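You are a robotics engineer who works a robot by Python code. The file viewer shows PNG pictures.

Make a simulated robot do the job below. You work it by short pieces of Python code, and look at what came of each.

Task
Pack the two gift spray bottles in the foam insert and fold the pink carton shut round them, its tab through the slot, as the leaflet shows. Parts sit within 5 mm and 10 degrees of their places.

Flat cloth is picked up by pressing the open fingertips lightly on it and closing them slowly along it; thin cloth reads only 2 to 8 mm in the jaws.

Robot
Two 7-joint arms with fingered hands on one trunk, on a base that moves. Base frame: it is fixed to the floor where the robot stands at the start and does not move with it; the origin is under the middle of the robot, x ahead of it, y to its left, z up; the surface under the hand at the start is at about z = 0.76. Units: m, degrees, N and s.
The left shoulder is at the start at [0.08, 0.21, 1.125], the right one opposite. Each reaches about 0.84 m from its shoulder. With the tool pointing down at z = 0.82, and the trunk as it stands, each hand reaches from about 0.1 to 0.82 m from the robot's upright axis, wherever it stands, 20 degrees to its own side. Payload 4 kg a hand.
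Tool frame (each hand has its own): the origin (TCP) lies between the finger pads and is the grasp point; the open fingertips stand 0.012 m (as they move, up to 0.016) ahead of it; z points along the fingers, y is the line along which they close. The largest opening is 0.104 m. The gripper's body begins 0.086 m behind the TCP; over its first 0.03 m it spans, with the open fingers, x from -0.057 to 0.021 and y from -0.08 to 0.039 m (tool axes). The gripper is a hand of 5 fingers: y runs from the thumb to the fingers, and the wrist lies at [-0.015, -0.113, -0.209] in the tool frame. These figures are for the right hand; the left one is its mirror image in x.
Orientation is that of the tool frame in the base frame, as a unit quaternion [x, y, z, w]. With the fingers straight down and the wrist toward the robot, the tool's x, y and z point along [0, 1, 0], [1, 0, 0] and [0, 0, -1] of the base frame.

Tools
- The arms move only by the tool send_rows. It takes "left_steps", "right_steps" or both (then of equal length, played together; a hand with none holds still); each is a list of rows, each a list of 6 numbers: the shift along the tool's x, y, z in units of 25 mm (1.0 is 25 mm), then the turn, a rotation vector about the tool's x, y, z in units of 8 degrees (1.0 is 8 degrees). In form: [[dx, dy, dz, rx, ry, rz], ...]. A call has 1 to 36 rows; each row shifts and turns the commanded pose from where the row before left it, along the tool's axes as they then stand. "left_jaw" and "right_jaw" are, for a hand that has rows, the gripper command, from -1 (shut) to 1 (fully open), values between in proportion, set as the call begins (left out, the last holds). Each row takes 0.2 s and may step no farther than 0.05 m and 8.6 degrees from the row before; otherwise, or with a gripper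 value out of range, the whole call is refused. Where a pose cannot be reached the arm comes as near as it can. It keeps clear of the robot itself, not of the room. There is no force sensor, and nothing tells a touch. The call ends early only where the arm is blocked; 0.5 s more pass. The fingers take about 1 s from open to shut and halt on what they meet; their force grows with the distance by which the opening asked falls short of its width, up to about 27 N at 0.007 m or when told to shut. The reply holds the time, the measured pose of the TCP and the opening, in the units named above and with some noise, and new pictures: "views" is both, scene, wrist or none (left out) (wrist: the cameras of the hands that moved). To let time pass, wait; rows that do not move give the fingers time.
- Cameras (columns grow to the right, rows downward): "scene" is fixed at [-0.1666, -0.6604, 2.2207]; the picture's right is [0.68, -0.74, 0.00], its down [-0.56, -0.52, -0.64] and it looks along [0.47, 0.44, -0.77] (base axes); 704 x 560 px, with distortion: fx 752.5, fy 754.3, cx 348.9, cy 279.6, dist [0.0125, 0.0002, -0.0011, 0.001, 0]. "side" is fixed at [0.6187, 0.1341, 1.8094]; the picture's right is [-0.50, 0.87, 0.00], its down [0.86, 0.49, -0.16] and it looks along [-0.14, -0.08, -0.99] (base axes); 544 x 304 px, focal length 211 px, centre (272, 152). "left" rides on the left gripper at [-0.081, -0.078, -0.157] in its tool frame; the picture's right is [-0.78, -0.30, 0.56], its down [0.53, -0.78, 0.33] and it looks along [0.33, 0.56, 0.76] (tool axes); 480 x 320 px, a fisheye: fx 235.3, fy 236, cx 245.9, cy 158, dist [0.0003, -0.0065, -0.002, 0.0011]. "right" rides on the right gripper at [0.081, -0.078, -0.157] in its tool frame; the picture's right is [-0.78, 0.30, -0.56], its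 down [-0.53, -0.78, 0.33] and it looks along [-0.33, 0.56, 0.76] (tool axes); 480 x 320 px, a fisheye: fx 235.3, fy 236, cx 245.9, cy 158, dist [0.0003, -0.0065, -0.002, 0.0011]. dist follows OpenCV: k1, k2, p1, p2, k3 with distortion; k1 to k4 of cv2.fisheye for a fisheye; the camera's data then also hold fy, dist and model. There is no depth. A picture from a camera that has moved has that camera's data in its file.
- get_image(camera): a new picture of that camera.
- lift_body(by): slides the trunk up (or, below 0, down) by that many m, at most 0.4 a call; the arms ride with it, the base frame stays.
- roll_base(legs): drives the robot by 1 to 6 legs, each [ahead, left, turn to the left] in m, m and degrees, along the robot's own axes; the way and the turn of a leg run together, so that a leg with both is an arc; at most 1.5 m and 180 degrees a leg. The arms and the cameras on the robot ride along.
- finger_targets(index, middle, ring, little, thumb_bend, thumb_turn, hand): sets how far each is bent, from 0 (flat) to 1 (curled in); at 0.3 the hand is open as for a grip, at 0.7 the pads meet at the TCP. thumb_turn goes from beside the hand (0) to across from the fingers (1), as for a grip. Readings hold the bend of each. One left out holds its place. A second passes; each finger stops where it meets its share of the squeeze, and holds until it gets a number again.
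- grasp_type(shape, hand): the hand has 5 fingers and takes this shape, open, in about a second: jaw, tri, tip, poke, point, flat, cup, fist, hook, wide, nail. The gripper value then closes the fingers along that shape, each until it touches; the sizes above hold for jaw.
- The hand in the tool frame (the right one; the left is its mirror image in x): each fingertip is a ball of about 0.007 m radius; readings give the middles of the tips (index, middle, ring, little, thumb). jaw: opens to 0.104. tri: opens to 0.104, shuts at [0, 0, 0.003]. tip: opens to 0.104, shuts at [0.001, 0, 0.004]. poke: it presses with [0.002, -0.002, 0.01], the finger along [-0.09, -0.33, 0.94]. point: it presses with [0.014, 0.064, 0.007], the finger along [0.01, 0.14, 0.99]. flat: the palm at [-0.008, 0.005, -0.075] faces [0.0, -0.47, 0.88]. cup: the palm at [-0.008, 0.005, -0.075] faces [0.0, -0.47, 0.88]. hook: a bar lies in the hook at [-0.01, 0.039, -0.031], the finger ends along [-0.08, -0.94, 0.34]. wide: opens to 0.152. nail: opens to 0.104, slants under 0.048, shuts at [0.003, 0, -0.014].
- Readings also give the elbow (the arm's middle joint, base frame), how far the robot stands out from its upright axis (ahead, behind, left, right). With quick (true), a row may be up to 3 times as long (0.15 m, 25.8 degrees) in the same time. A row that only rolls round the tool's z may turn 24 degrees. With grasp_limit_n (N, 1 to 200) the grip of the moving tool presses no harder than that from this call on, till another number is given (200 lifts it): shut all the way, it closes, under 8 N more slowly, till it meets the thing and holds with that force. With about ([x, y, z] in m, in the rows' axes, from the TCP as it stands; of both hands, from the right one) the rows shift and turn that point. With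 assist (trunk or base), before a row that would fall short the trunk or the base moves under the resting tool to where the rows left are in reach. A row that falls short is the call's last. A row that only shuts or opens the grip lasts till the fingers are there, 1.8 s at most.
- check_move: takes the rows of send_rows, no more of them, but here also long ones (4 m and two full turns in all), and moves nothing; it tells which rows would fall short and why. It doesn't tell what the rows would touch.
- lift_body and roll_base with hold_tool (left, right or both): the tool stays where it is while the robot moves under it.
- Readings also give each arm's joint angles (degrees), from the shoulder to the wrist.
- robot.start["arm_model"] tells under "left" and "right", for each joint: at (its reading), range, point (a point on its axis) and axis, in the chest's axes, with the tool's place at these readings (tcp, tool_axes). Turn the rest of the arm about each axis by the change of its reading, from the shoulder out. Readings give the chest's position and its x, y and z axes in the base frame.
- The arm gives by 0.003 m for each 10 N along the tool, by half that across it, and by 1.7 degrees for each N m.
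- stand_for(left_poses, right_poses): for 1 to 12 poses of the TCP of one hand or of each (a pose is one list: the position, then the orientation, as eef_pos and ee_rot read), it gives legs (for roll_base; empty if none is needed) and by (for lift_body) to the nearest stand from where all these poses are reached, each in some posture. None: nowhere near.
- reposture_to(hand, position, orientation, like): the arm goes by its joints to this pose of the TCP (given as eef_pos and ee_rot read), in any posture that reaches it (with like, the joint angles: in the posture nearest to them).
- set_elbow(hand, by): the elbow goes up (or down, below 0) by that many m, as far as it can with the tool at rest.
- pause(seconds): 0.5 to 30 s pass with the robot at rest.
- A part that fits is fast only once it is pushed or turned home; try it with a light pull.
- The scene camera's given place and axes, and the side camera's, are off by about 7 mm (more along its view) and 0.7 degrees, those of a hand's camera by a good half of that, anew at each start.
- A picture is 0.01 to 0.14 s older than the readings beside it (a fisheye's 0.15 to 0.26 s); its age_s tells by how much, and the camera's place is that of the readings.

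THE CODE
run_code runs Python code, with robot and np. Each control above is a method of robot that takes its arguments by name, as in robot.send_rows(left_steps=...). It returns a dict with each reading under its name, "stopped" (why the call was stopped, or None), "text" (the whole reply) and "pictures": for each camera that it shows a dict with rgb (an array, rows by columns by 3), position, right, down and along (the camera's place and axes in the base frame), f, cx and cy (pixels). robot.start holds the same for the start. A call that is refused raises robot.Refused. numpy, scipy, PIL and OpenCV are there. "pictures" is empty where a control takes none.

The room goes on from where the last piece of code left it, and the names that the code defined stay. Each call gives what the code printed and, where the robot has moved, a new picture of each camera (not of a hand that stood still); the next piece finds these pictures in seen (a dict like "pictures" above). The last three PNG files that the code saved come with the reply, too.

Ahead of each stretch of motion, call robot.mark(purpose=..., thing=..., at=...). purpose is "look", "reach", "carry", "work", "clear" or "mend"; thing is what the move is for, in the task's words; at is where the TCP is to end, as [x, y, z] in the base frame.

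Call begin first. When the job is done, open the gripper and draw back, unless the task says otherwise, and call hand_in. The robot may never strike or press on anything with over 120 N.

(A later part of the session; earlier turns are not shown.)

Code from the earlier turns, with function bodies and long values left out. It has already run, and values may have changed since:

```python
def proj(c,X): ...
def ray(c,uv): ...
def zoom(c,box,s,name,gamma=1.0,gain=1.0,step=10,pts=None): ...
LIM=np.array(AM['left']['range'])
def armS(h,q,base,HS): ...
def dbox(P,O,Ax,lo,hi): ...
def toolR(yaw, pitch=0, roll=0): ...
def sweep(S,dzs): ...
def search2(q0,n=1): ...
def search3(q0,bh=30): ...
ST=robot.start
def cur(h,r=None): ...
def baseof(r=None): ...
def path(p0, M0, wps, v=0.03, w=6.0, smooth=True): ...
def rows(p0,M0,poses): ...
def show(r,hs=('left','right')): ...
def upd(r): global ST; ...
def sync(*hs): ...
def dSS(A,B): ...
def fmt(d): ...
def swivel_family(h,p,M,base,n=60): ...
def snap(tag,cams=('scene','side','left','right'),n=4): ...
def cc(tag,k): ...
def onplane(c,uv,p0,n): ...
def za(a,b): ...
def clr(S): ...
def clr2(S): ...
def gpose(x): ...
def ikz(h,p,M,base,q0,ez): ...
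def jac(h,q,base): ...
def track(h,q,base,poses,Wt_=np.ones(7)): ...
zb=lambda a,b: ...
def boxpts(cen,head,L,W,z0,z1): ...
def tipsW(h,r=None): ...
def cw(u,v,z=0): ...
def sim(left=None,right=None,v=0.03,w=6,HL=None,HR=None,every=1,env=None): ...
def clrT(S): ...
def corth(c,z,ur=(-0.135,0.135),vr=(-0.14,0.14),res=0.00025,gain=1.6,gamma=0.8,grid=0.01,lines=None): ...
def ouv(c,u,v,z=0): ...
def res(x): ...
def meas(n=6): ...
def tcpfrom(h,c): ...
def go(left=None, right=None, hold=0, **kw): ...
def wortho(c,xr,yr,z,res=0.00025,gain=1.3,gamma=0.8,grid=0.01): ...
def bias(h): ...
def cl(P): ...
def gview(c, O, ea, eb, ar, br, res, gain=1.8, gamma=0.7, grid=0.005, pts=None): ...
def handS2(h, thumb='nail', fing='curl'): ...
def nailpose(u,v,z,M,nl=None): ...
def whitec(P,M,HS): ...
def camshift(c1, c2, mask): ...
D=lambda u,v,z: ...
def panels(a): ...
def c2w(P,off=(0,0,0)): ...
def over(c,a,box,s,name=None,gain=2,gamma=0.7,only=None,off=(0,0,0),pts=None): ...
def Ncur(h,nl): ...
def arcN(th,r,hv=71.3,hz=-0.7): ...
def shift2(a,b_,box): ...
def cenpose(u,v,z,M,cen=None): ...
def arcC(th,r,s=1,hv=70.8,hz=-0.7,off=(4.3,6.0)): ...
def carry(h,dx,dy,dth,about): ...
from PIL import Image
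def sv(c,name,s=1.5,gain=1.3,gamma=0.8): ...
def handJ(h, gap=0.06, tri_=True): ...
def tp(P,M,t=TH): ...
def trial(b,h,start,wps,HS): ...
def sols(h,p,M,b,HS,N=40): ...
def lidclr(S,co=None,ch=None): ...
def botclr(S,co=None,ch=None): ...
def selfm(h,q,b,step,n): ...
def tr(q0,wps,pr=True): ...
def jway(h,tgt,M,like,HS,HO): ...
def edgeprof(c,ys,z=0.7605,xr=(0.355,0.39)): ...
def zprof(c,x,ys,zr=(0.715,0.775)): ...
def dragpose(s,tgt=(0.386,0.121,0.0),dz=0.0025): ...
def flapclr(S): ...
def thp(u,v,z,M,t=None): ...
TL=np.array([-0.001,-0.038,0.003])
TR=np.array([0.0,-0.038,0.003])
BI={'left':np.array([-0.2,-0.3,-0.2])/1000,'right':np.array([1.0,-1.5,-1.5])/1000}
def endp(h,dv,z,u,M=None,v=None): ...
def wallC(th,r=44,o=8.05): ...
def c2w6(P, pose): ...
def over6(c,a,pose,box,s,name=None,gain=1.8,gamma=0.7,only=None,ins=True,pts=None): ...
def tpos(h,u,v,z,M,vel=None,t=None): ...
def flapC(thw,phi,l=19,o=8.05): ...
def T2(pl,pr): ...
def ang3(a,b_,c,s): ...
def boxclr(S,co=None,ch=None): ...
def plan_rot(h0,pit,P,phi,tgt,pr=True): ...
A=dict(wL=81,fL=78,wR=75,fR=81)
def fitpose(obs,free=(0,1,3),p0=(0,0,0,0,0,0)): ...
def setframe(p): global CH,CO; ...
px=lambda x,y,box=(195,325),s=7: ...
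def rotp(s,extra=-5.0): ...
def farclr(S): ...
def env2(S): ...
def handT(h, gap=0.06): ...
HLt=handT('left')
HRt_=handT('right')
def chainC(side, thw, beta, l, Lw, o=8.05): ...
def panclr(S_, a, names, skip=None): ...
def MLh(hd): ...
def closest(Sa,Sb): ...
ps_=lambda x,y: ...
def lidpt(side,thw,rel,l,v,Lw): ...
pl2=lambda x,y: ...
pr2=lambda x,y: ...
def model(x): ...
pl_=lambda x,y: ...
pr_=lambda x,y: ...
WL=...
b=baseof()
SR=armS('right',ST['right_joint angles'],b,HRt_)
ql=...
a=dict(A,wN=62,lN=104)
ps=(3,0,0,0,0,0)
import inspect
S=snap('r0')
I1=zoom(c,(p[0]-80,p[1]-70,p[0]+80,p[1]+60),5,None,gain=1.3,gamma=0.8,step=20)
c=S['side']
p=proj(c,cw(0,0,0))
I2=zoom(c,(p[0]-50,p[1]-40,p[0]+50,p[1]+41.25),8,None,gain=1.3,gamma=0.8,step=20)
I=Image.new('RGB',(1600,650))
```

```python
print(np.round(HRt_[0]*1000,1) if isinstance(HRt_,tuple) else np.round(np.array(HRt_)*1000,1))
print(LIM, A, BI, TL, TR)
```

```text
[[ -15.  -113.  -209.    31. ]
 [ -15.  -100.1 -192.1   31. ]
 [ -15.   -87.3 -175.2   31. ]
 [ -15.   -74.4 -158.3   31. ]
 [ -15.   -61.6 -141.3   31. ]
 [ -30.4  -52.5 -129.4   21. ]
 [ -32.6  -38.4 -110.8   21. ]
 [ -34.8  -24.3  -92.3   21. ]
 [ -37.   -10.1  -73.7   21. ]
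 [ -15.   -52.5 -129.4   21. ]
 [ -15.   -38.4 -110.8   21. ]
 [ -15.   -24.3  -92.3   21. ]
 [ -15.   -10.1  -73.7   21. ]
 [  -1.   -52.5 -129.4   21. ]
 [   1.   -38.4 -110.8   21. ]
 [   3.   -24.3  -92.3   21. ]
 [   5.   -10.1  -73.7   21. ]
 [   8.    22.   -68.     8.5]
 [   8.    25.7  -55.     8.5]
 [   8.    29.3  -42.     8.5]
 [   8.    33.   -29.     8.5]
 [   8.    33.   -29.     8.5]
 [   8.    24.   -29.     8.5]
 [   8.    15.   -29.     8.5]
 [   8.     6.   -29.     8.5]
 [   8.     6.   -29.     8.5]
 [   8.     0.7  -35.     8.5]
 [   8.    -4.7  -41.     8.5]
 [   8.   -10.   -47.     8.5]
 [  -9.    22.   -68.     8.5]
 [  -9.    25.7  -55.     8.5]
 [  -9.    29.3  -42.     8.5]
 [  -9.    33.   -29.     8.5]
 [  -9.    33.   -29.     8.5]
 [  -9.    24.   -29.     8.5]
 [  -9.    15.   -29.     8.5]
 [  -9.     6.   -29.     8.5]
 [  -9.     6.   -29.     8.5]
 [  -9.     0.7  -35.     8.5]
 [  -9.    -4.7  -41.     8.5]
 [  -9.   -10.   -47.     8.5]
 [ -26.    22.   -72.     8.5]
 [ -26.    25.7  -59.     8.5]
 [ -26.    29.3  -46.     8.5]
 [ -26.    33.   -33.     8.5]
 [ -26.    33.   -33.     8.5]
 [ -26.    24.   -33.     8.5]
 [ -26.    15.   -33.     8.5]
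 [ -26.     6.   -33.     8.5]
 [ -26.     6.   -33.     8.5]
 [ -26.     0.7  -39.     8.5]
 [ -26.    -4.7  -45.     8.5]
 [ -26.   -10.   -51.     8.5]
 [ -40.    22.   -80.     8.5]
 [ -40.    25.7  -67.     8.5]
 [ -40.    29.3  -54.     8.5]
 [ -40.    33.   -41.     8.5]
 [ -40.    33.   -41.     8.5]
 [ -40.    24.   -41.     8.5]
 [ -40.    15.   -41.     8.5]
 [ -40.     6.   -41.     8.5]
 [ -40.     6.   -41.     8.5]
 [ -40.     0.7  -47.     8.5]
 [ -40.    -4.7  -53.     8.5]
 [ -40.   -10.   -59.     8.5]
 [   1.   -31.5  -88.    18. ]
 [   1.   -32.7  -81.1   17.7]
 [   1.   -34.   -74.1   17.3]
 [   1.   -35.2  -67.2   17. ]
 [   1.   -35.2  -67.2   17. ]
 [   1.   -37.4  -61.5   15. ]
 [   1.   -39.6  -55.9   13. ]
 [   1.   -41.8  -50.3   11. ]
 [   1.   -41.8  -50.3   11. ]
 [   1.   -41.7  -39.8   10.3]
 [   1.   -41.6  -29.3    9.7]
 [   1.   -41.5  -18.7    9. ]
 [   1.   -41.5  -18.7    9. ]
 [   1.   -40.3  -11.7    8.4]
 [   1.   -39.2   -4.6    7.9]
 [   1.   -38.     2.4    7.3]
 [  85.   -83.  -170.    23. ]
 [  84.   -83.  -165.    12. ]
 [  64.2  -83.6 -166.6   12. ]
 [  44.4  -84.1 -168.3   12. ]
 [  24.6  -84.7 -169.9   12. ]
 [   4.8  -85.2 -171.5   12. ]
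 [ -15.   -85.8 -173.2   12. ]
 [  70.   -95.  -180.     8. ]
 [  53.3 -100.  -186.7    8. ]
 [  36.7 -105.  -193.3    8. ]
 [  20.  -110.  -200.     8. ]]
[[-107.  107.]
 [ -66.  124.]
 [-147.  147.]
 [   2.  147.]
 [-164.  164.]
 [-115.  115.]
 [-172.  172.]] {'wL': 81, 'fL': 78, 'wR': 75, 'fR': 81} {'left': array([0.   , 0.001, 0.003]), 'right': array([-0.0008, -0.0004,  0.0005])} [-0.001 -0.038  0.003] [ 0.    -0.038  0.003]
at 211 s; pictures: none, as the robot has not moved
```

```python
def hS(h,u,v,z,M):
    t=TL if h=='left' else TR; H=HLt if h=='left' else HRt_
    p=cw(u/1000,v/1000,z/1000)-M@t; return np.c_[H[:,:3]@M.T+p,H[:,3]]
TIP=[79,80]
def chk(L=None,Rr=None,a=None,names=None,lim=12):
    out=[]; Ss={}
    for h,x in(('left',L),('right',Rr)):
        if x is None: continue
        Ss[h]=hS(h,*x); pc=panclr(Ss[h],a,names or [k for k in panels(a) if k not in('lN1',)],skip=TIP)
        e={k:round(float(d)*1000) for k,d in env2(Ss[h]).items() if d<0.03}
        out.append(f"{h[0]} {({k:d for k,d in pc.items() if d<lim})} {e}")
    if len(Ss)==2: out.append('hands %s'%(closest(Ss['left'],Ss['right']),))
    print(' | '.join(out))
print(HRt_[79:81])
a=dict(wL=88,fL=90,wR=88,fR=90,wN=90,lN=90)
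ML_=toolR(-62,-50)
for MRr in [toolR(42,-68),toolR(42,-55),toolR(30,-55),toolR(20,-50)]:
    chk((-11,-38,39.4,ML_),(48,-6,7.7,MRr),a)
a2=dict(wL=85,fL=80,wR=85,fR=80,wN=45,lN=116)
print(chainC(-1,45,161,15,32), chainC(-1,60,170,18,32),chainC(-1,35,155,15,32))
chk((-46,-30,34,ML_),(48,-6,7.7,toolR(30,-55)),a2)
print(cw(.048,-.006),cw(-.011,-.038),cw(-.046,-.03))
```

```text
[[ 0.001      -0.03916667 -0.00462821  0.00786667]
 [ 0.001      -0.038       0.00242308  0.0073    ]]
l {'fR': 7.7, 'lN': 6.6} {'box': -10} | r {'wF': 2.6, 'lF': 3.8} {'power': 14, 'table': 1, 'lid': 8, 'box': 8, 'far': 1} | hands (np.float64(0.034), array([  7., -25., 114.]), array([ 48., -15.,  86.]))
l {'fR': 7.7, 'lN': 6.6} {'box': -10} | r {'wF': 5.7, 'lF': 8.8} {'power': 11, 'table': 1, 'lid': 8, 'box': 7, 'far': 1} | hands (np.float64(0.025), array([  4., -30., 107.]), array([32., -8., 84.]))
l {'fR': 7.7, 'lN': 6.6} {'box': -10} | r {'wF': 5.7, 'lF': 9.4} {'power': 18, 'table': 1, 'lid': 8, 'box': 7, 'far': 1} | hands (np.float64(0.027), array([  7., -25., 114.]), array([32., -4., 84.]))
l {'fR': 7.7, 'lN': 6.6} {'box': -10} | r {'wF': 6.9} {'power': 19, 'table': 1, 'lid': 8, 'box': 7, 'far': 1} | hands (np.float64(0.027), array([  7., -25., 114.]), array([36., -6., 88.]))
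(np.float64(-46.26546200735988), np.float64(34.42236384840137)) (np.float64(-34.87132827599905), np.float64(38.06618253085506)) (np.float64(-51.220325618710625), np.float64(31.289497574989))
l {'wN': 11.0, 'lN': 8.1} {'table': 27, 'lid': 27, 'box': 6} | r {'wF': 5.7, 'lF': 9.4} {'power': 18, 'table': 1, 'lid': 8, 'box': 7, 'far': 1} | hands (np.float64(0.049), array([-28., -17., 109.]), array([32., -4., 84.]))
[0.38798335 0.02851174 0.76227959] [0.38443909 0.09553739 0.76227959] [0.40670174 0.12370429 0.76227959]
at 211 s; pictures: none, as the robot has not moved
```

```python
MR0=toolR(42,-68); MR1=toolR(35,-60); ML_=toolR(-62,-50)
Lw=[tpos('left',-24,-46,37,ML_,0.005),tpos('left',-18,-42,38,ML_,0.003),tpos('left',-14,-36,33,ML_,0.003)]
Rw=[tpos('right',14,-14,31,MR0,0.003),tpos('right',24,-13,36,MR0,0.006),tpos('right',46,-9,24,MR1,0.012),tpos('right',48,-8,11,MR1,0.008),tpos('right',48,-8,1,MR1,0.004)]
sim(Lw,Rw,HL=HLt,HR=HRt_)
robot.mark(purpose='work',thing='slot lid of the pink carton: press it flat, other hand holds the carton',at=Lw[-1][0].round(3).tolist())
go(left=Lw,right=Rw,hold=2,quiet=True)
print('tips',cl(tipsW('left')[4]).round(1),cl(tipsW('right')[4]).round(1))
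S=snap('r1')
a=dict(wL=86,fL=90,wR=86,fR=90,wN=90,lN=88)
over6(S['left'],a,[0,0,0,0,0,0],(170,120,400,300),4.5,'a.png',ins=False,only=['wN','lN','lN1','wF','lF','tab'])
over6(S['right'],a,[0,0,0,0,0,0],(80,130,330,320),4.2,'b.png',ins=False,only=['wN','lN','lN1','wF','lF','tab'])
```

```text
left q [  12.   -4.    1.   83.   89.  -80. -100.] err 0.0 elbow [0.019 0.196 0.904] {'white': 0.072, 'table': 0.023}
right q [-77. -23.  22.  82.  44.  42. -30.] err 0.0 elbow [ 0.072 -0.341  0.933] {'power': 0.018, 'table': -0.007}
12 rows; between arms 0.007 at end 0.026
left 14 rows; err mm [-1.1  0.4  4.9] deg [ 0.1  0.4 -0.5]
right 14 rows; err mm [ 0.2 -1.1  3.3] deg [-0.1  0.1  0.3]
tips [-11.2 -33.4  39.7] [47.4 -6.   7.3]
at 214 s; pictures: scene, right, left, side, a.png, b.png
```

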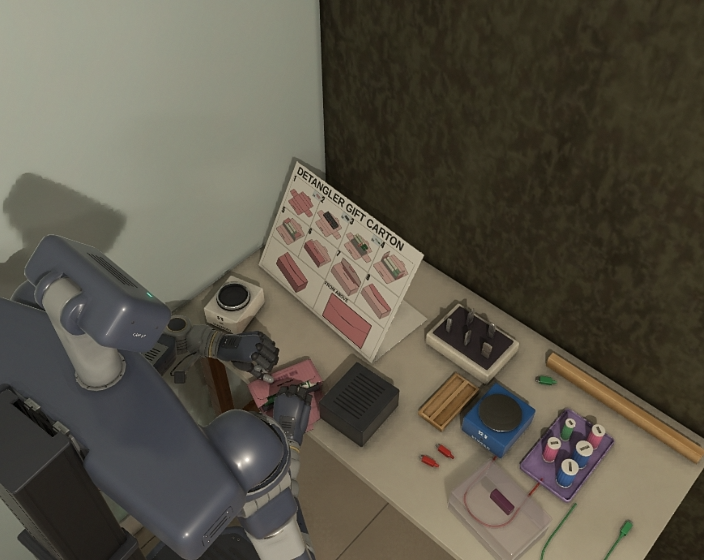

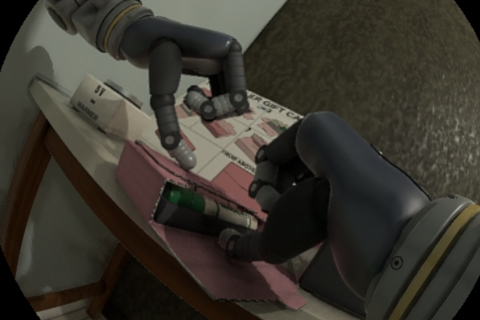

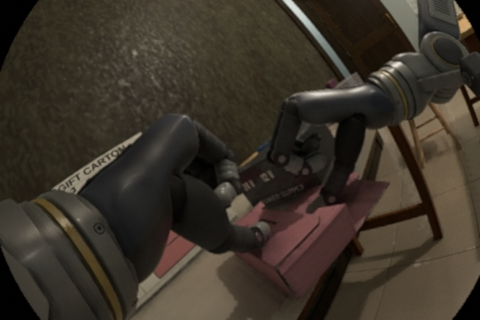

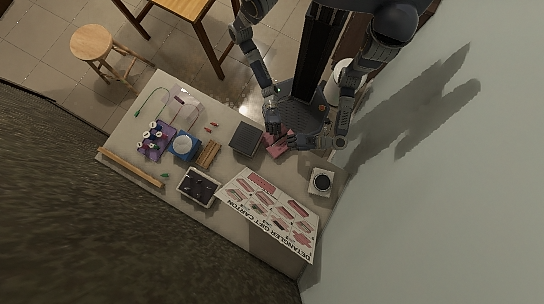

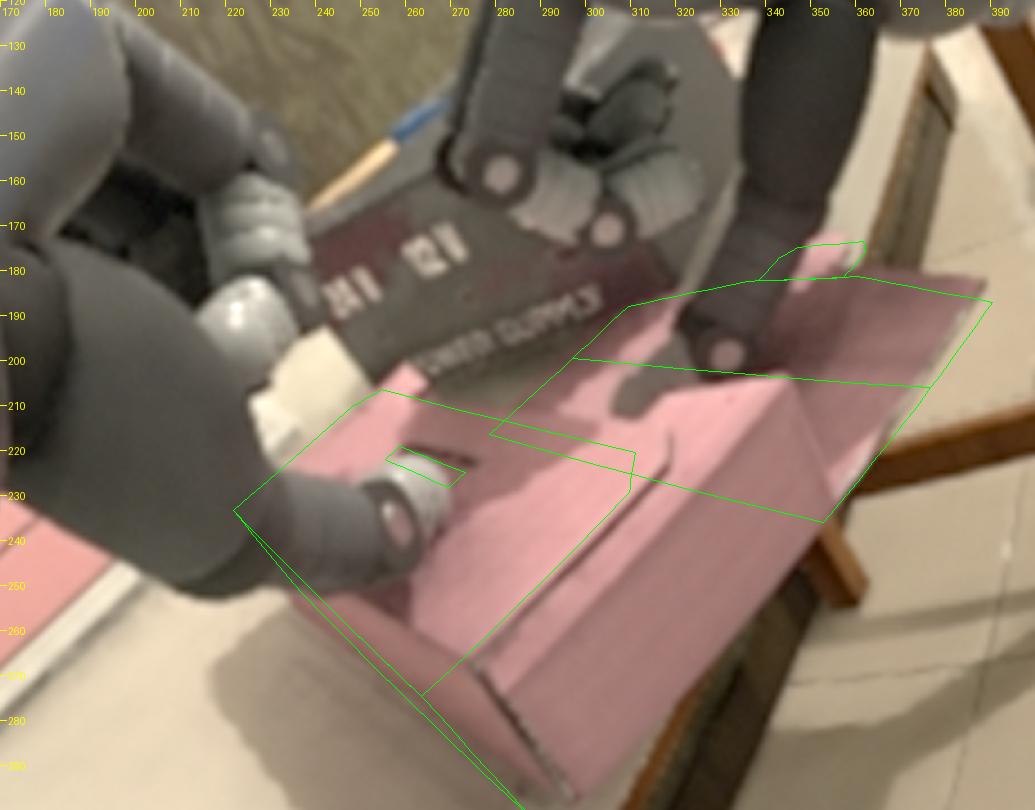

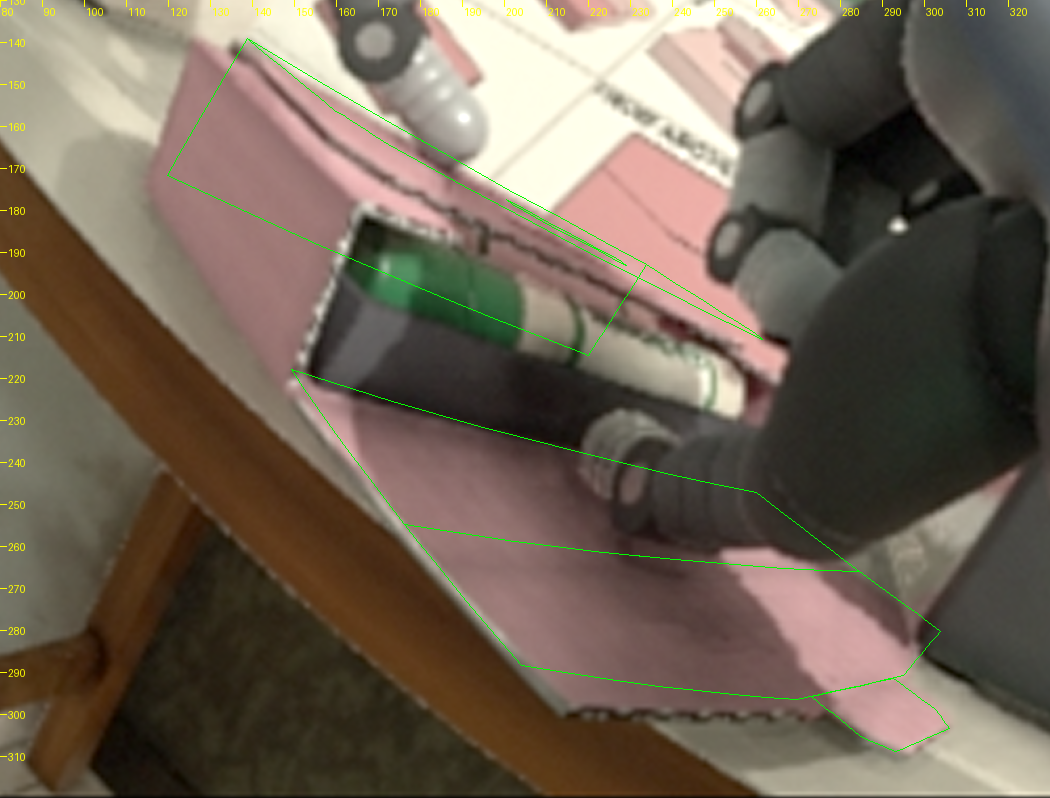

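```python
Lw=[tpos('left',-22,-35,31.5,ML_,0.003),tpos('left',-30,-34,30.5,ML_,0.003)]
robot.mark(purpose='work',thing='slot lid of the pink carton: sharpen its crease',at=Lw[-1][0].round(3).tolist())
go(left=Lw,hold=2,quiet=True)
print('tips',cl(tipsW('left')[4]).round(1),cl(tipsW('right')[4]).round(1))
S=snap('r2')
a=dict(wL=86,fL=90,wR=86,fR=90,wN=70,lN=102)
over6(S['left'],a,[2,0,0,0,0,0],(170,120,400,300),4.5,'a.png',ins=False,only=['wN','lN','lN1','wF','lF','tab'])
over6(S['right'],a,[2,0,0,0,0,0],(80,100,330,300),4.2,'b.png',ins=False,only=['wN','lN','lN1','wF','lF','tab'])
```

```text
left 8 rows; err mm [-1.4 -1.3  5.6] deg [-0.1  0.4 -0.3]
tips [-21.9 -31.5  39.6] [47.2 -5.6  7. ]
at 215 s; pictures: scene, left, side, a.png, b.png
```

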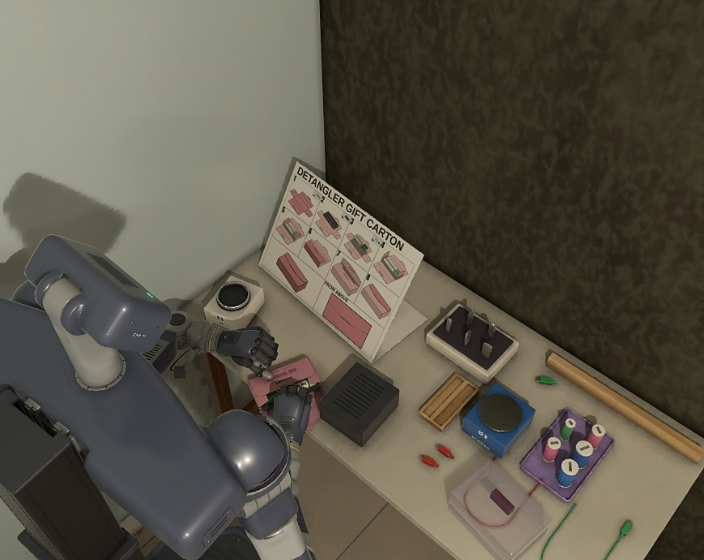

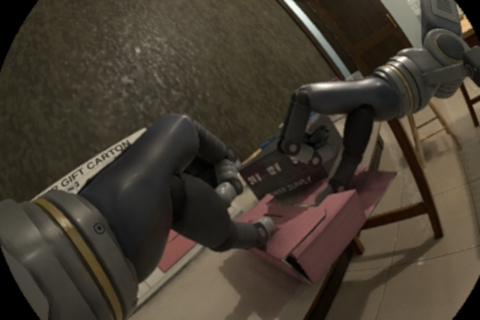

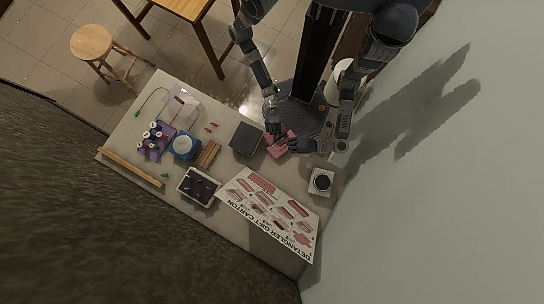

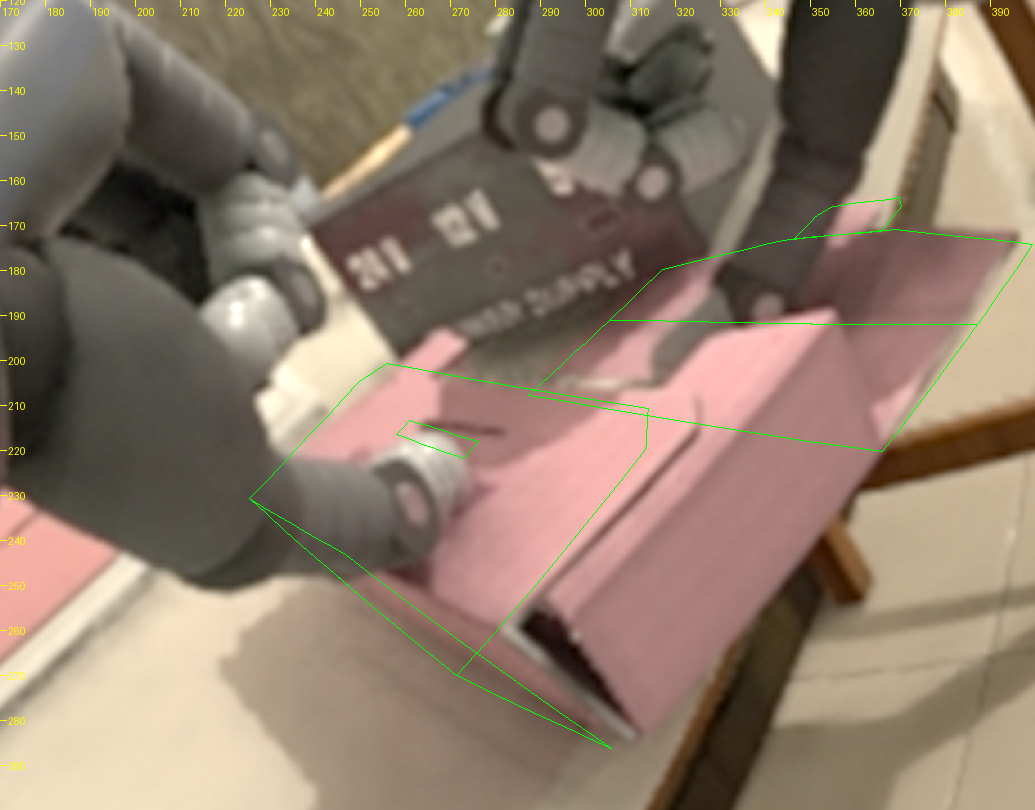

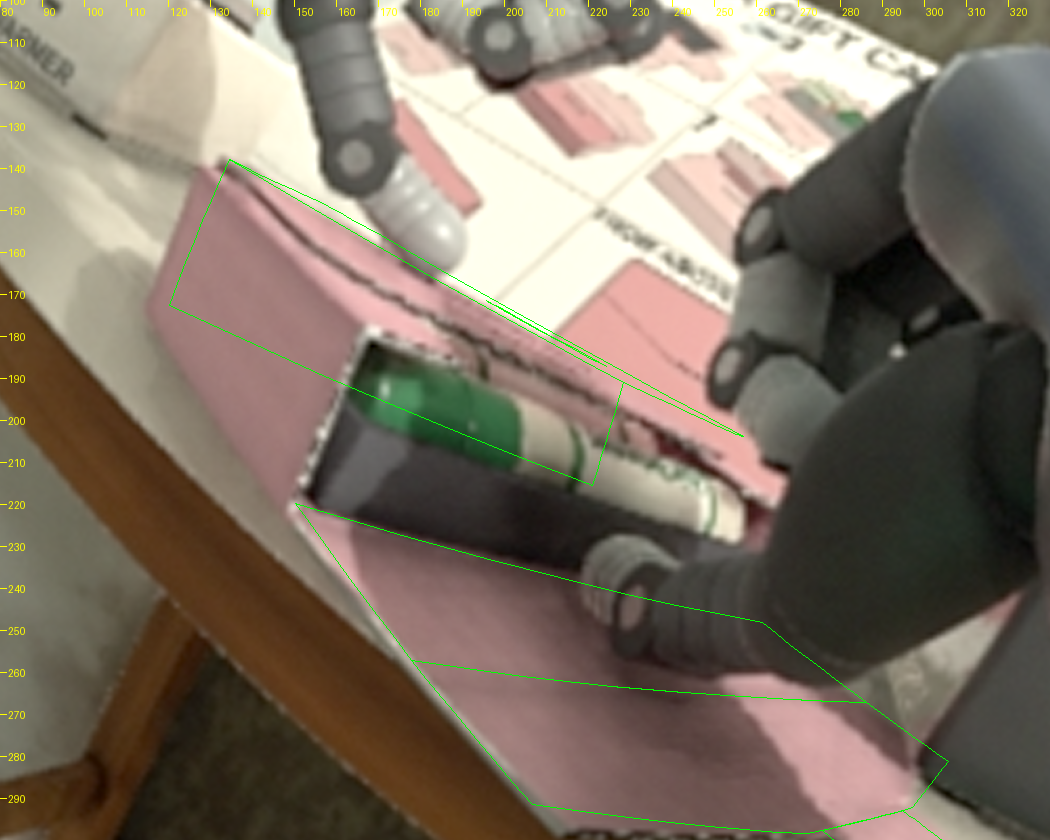

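```python
def atv(c,uv,v):
    # point of the ray at carton v
    o=cl(c['position']); d=cl(np.array(c['position'])+ray(c,uv))-o if 'ray' in globals() else None
    return (o+d*(v-o[1])/d[1]).round(1)
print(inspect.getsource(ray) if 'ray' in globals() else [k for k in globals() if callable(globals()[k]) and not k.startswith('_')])
print(atv(S['left'],(283,259),-71.4),atv(S['left'],(311,284),-71.4))
Lw=[tpos('left',-38,-33.5,29,ML_,0.003),tpos('left',-45,-33,27,ML_,0.003)]
go(left=Lw,hold=2,quiet=True)
print('tips',cl(tipsW('left')[4]).round(1),cl(tipsW('right')[4]).round(1))
S=snap('r3')
a=dict(wL=86,fL=90,wR=86,fR=90,wN=55,lN=108)
over6(S['left'],a,[4,0,0,0,0,0],(170,120,400,300),4.5,'a.png',ins=False,only=['wN','lN','lN1','wF','lF','tab'])
over6(S['right'],a,[4,0,0,0,0,0],(80,100,330,300),4.2,'b.png',ins=False,only=['wN','lN','lN1','wF','lF','tab'])
```

```text
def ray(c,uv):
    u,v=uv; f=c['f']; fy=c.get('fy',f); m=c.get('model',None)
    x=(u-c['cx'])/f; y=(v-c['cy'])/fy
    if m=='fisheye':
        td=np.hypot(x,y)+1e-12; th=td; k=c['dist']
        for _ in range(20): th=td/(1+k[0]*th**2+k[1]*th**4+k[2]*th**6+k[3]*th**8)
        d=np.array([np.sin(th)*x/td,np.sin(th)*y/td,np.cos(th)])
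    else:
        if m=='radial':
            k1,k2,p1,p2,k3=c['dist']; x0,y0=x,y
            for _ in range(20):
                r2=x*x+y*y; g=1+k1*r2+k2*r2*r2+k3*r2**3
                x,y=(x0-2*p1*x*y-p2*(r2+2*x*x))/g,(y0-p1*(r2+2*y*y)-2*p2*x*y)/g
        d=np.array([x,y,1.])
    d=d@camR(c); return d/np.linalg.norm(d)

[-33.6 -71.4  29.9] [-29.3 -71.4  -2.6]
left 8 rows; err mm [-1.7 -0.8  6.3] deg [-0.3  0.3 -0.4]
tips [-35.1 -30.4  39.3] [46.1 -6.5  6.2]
at 217 s; pictures: scene, left, side, a.png, b.png
```

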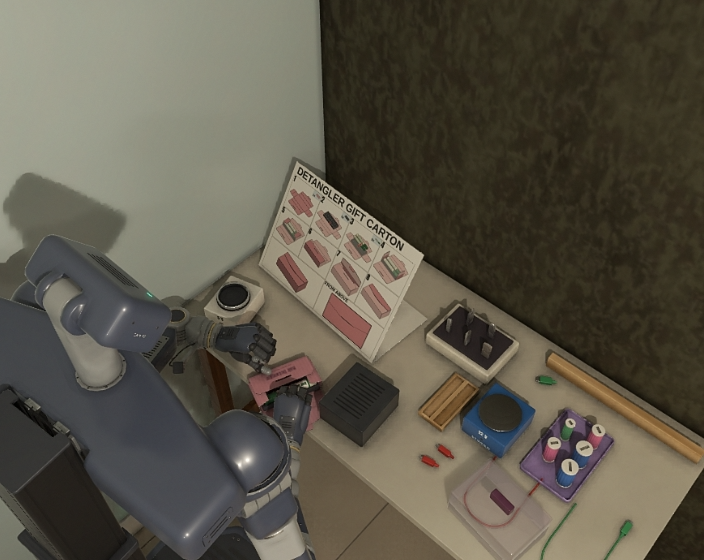

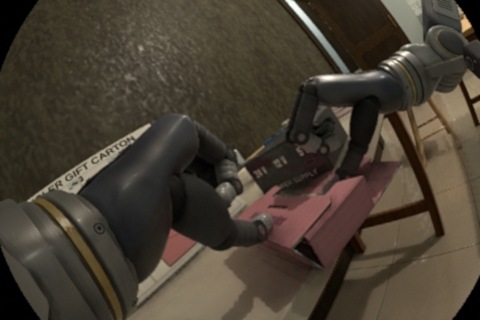

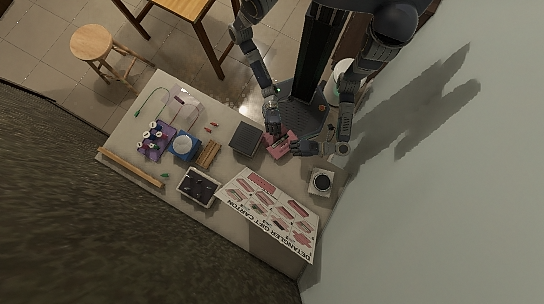

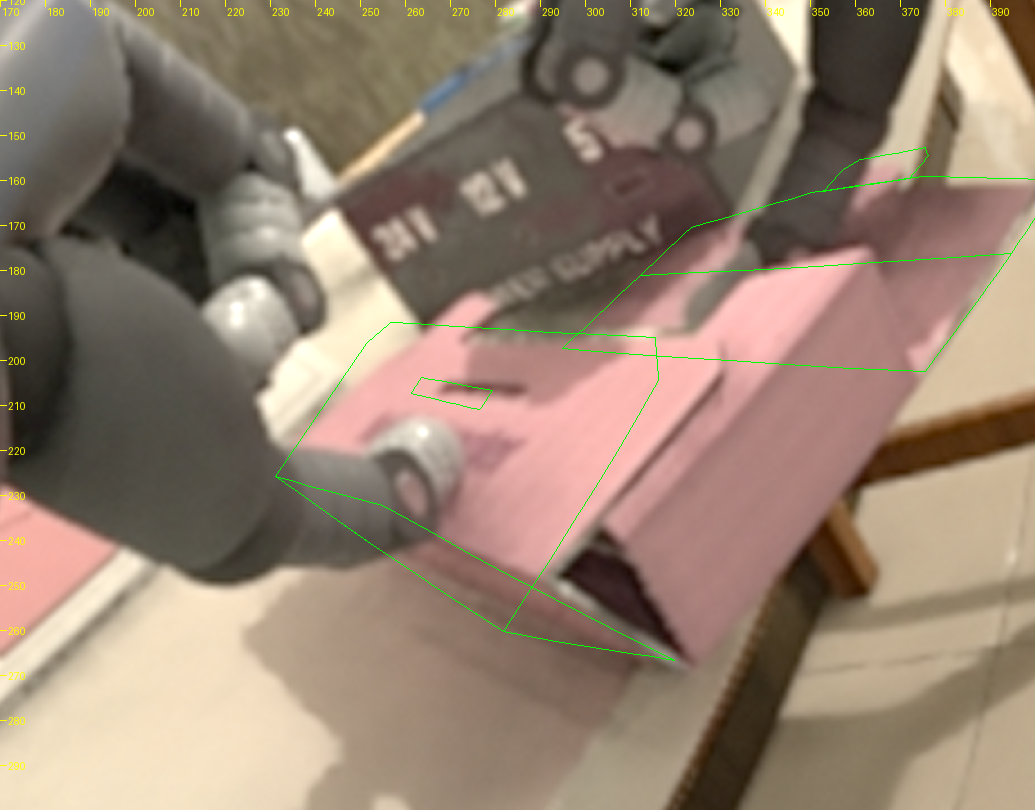

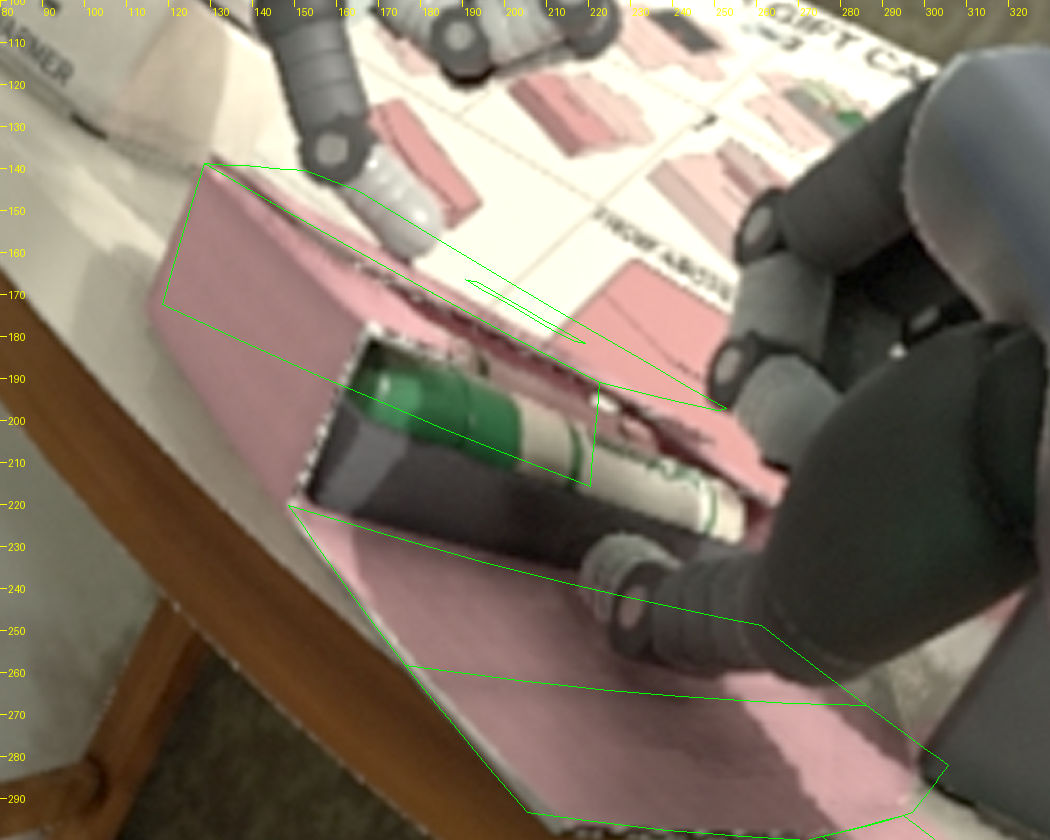

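```python
zoom(S['left'],(255,170,375,285),9,'a.png',gain=1.8,gamma=0.7)
for n,uv in dict(hinge=(292,248),base=(323,268),lidc=(330,202),ewtop=(306,238.5),ewtopfar=(362.5,176.5)).items(): print(n,atv(S['left'],uv,-71.4))
print(ST['left_fingertips'][4],ST['right_fingertips'][4]); print([k for k in ST.keys()]); print(ST.get('left_finger_bends',None))
print(ST['text'][:1500])
```

```text
hinge [-39.1 -71.4  27.2]
base [-29.9 -71.4  -3.7]
lidc [  2.5 -71.4  32.1]
ewtop [-27.5 -71.4  25.1]
ewtopfar [ 39.8 -71.4  26. ]
[-0.005, -0.0265, 0.0027] [-0.0002, -0.0344, 0.0023]
['stopped', 'text', 't', 'left_eef_pos', 'left_ee_rot', 'left_finger_gap', 'left_shape', 'left_bend', 'left_fingertips', 'left_joint angles', 'left_elbow', 'right_eef_pos', 'right_ee_rot', 'right_finger_gap', 'right_shape', 'right_bend', 'right_fingertips', 'right_joint angles', 'right_elbow', "left joints allow a turn about the tool's z of", 'trunk travel left (down, up)', 'robot x, y, heading', 'stands out', 'chest position', 'chest axes', 'pictures']
None
t: 217.0
left_eef_pos: [0.4131, 0.1032, 0.8236]
left_ee_rot: [0.879, 0.217, 0.098, 0.412]
left_finger_gap: 0.0343
left_shape: fingers
left_bend: [0.93, 0.93, 0.95, 0.96, 0.44, 1.0]
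left_fingertips: [[-0.0034, -0.0137, -0.0446], [0.0087, -0.0127, -0.0452], [0.0243, -0.0067, -0.055], [0.0368, -0.0083, -0.0619], [-0.005, -0.0265, 0.0027]]
left_joint angles: [13.6, 0.6, 3.2, 79.5, 88.0, -84.6, -99.2]
left_elbow: [0.0421, 0.1987, 0.9011]
right_eef_pos: [0.4005, 0.0393, 0.7995]
right_ee_rot: [0.398, 0.768, 0.445, 0.231]
right_finger_gap: 0.0367
right_shape: fingers
right_bend: [0.93, 0.93, 0.95, 0.96, 0.43, 1.0]
right_fingertips: [[0.0041, -0.014, -0.0443], [-0.0087, -0.0129, -0.045], [-0.025, -0.0063, -0.0549], [-0.0358, -0.009, -0.062], [-0.0002, -0.0344, 0.0023]]
right_joint angles: [-76.8, -23.4, 21.1, 82.6, 44.7, 42.7, -30.7]
right_elbow: [0.0744, -0.3415, 0.9326]
left joints allow a turn about the tool's z of: [110.0, -230.0]
trunk travel left (down, up): [-0.577, 0.263]
robot x, y, heading: [-0.0031, -0.0073, 5.6]
stands out: [0.469, 0.27, 0.337, 0.418]
chest position: [-0.0007, -0.0092, 1.2017]
chest axes: [[0.9952, 0.0983, -0.0001], [-0.0983, 0.9952, 0.0004], [0.0001, -0.0004, 1.0]]
at 217 s; pictures: a.png
```

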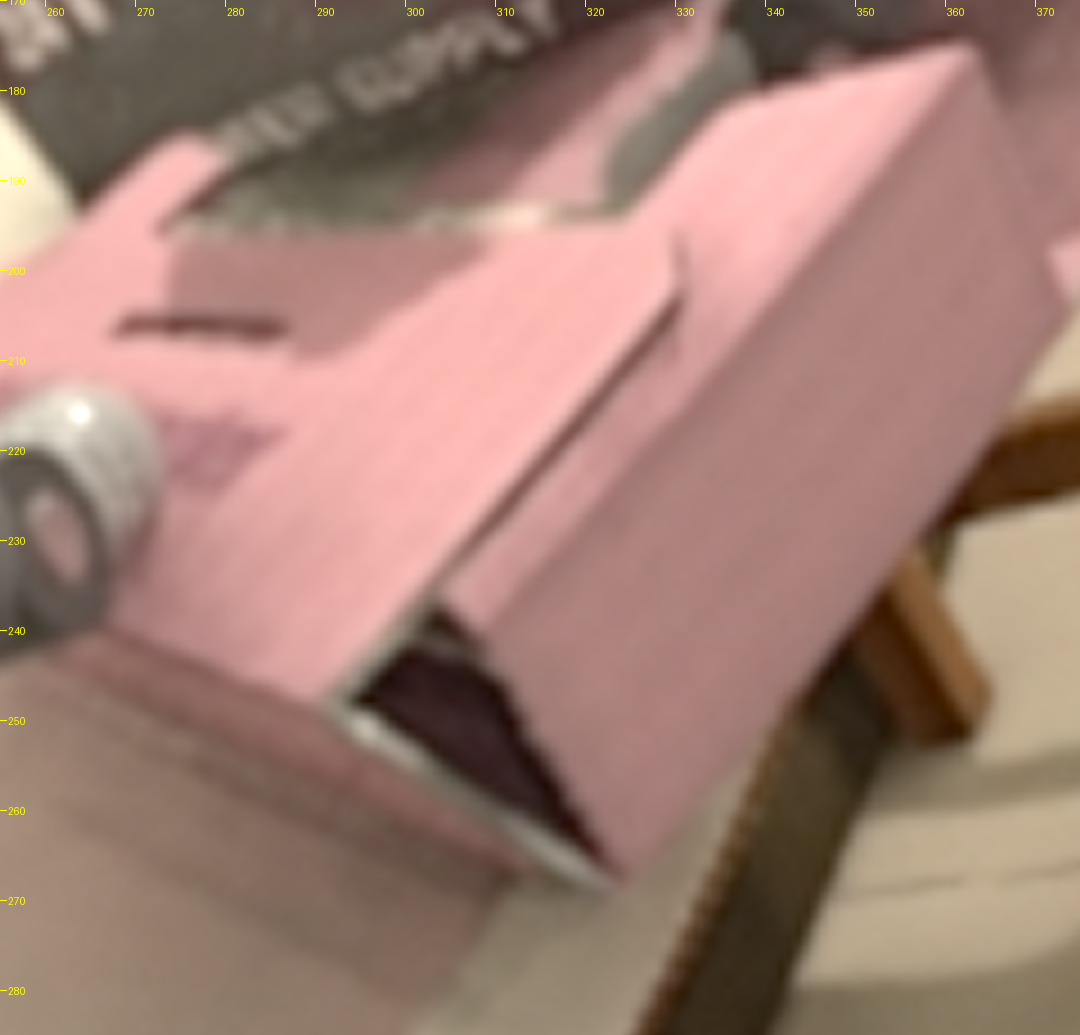

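```python
Lw=[tpos('left',-40,-31,40,ML_,0.005),tpos('left',-38,-28,56,ML_,0.008),tpos('left',-18,-20,82,ML_,0.012)]
sim(Lw,None,HL=HLt,HR=HRt_)
robot.mark(purpose='reach',thing='end edge of the slot lid',at=Lw[-1][0].round(3).tolist())
go(left=Lw,hold=2,quiet=True)
print('tips',cl(tipsW('left')[4]).round(1),cl(tipsW('right')[4]).round(1),ST['left_fingertips'][4])
S=snap('r4')
a=dict(wL=81,fL=78,wR=75,fR=81,wN=62,lN=70)
over6(S['left'],a,[2,-3,0,0,0,0],(190,140,420,320),4.5,'a.png',ins=False,only=['wN','lN','lN1','wF','lF','tab','wR'])
over6(S['right'],a,[2,-3,0,0,0,0],(80,60,330,260),4.2,'b.png',ins=False,only=['wN','lN','lN1','wF','lF','tab','wR'])
```

```text
left q [ 11.  -1.   0.  90.  87. -79. -90.] err 0.0001 elbow [0.031 0.2   0.902] {'white': 0.055, 'table': 0.021}
right q [-77. -23.  22.  82.  45.  42. -30.] err 0.0 elbow [ 0.073 -0.342  0.932] {'power': 0.018, 'table': -0.007}
9 rows; between arms 0.039 at end 0.039
left 11 rows; err mm [ 0.6 -1.   4.3] deg [-0.1  0.2 -0.3]
tips [-16.7 -18.3  82.6] [44.1 -5.7  7.6] [-0.0007, -0.0384, 0.0035]
at 220 s; pictures: scene, left, side, a.png, b.png
```

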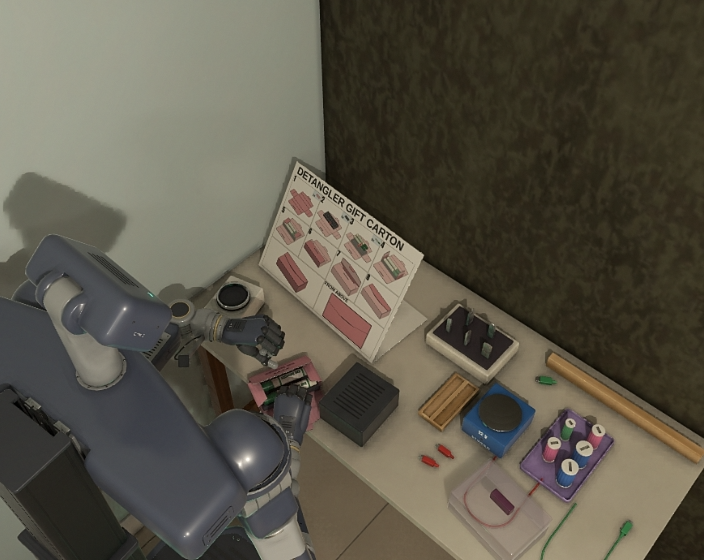

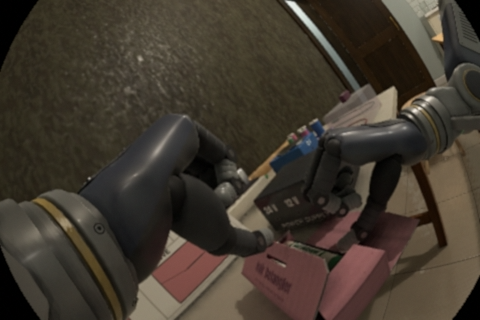

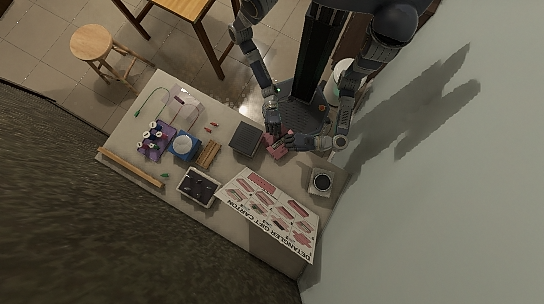

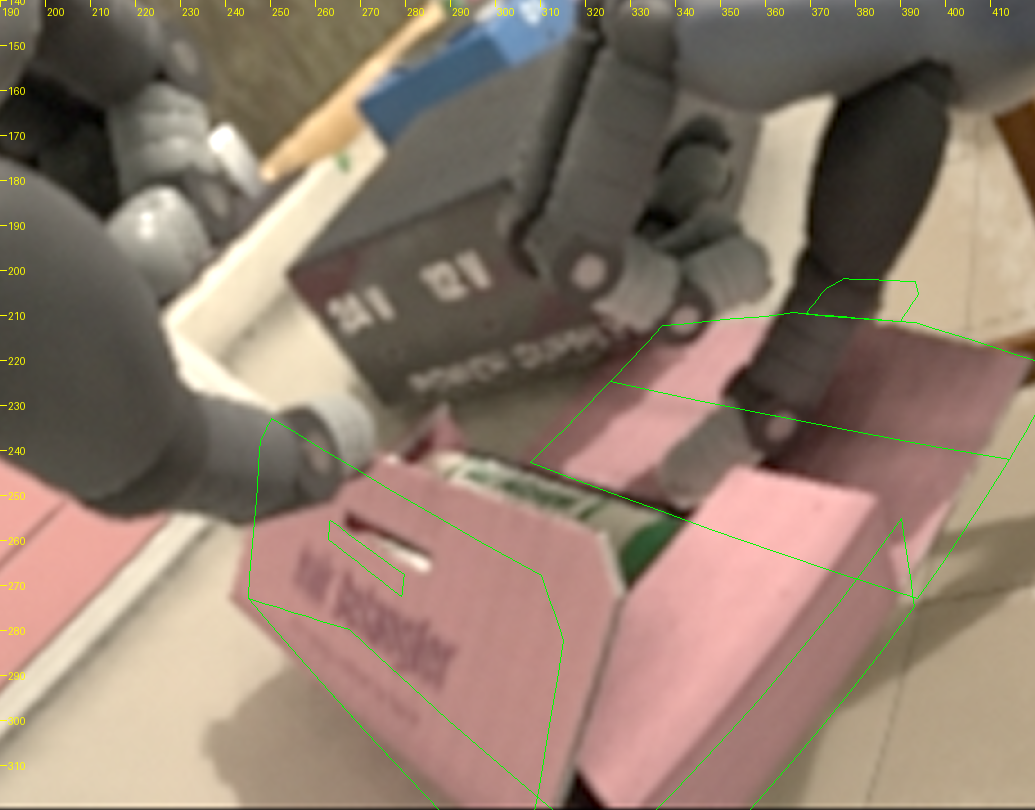

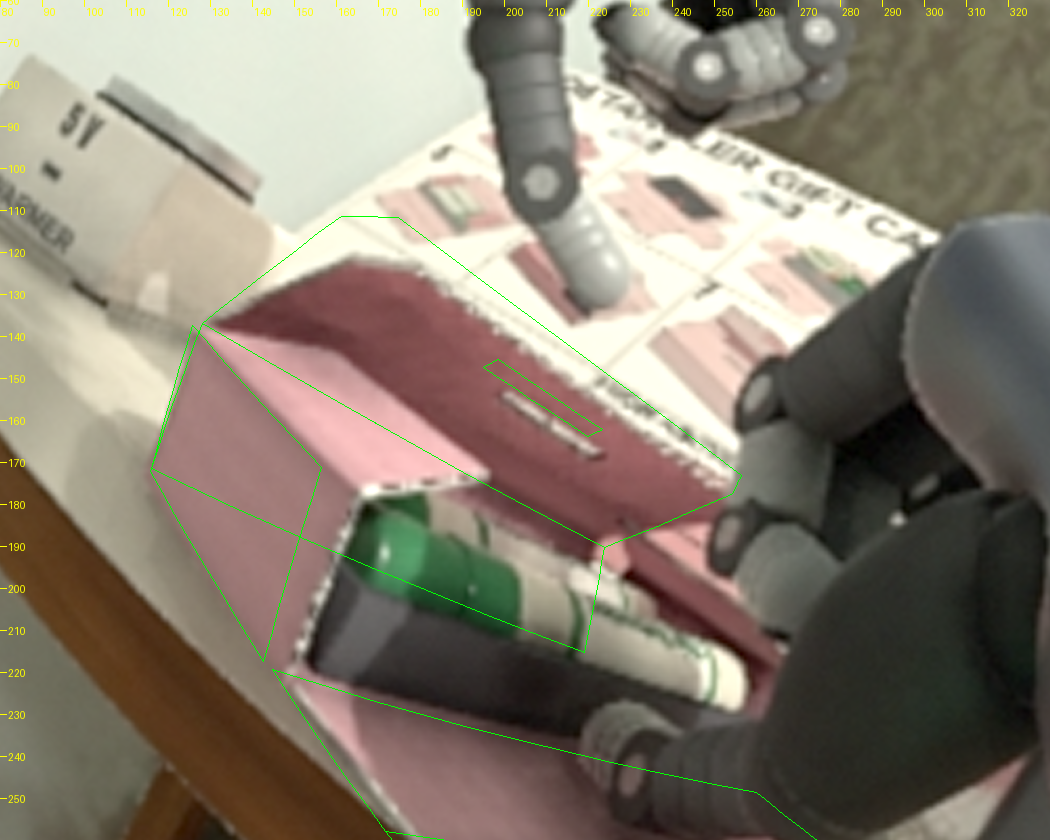

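```python
zoom(S['left'],(230,215,400,320),6.2,'a.png',gain=1.8,gamma=0.7)
zoom(S['right'],(105,105,275,230),6.2,'b.png',gain=1.8,gamma=0.7)
print('c44',T2((328,271),(163,121))); print('c51',T2((324,258.5),(177,123.5)))
print('slot-',T2((285,266),(200,154))); print('slot+',T2((266,255),(223,168)))
print('ew top far',T2((384,250),(166,177))); print('flap tip far',T2((354,243),(196,172.5)))
print('base far',T2((390,273),(149,222)))
```

```text
c44 (array([ -7.5, -73.1,  56. ]), array([1.1, 2.1]), array([ 2.2, -0.7]))
c51 (array([ -2.3, -65.2,  60.1]), array([1., 2.]), array([ 2. , -0.7]))
slot- (array([-18.6, -18.9,  50.2]), array([0.3, 0.8]), array([ 0.8, -0.3]))
slot+ (array([-21. ,  18.2,  51.3]), array([0.4, 1.2]), array([ 1.1, -0.5]))
ew top far (array([ 37.2, -75.8,  28.9]), array([0.7, 1.1]), array([ 1.7, -0.5]))
flap tip far (array([ 30.2, -52.6,  38.9]), array([0.6, 1.1]), array([ 1.5, -0.6]))
base far (array([ 36.5, -70.1,  -1.7]), array([0.1, 0.1]), array([ 0.2, -0.1]))
at 220 s; pictures: a.png, b.png
```

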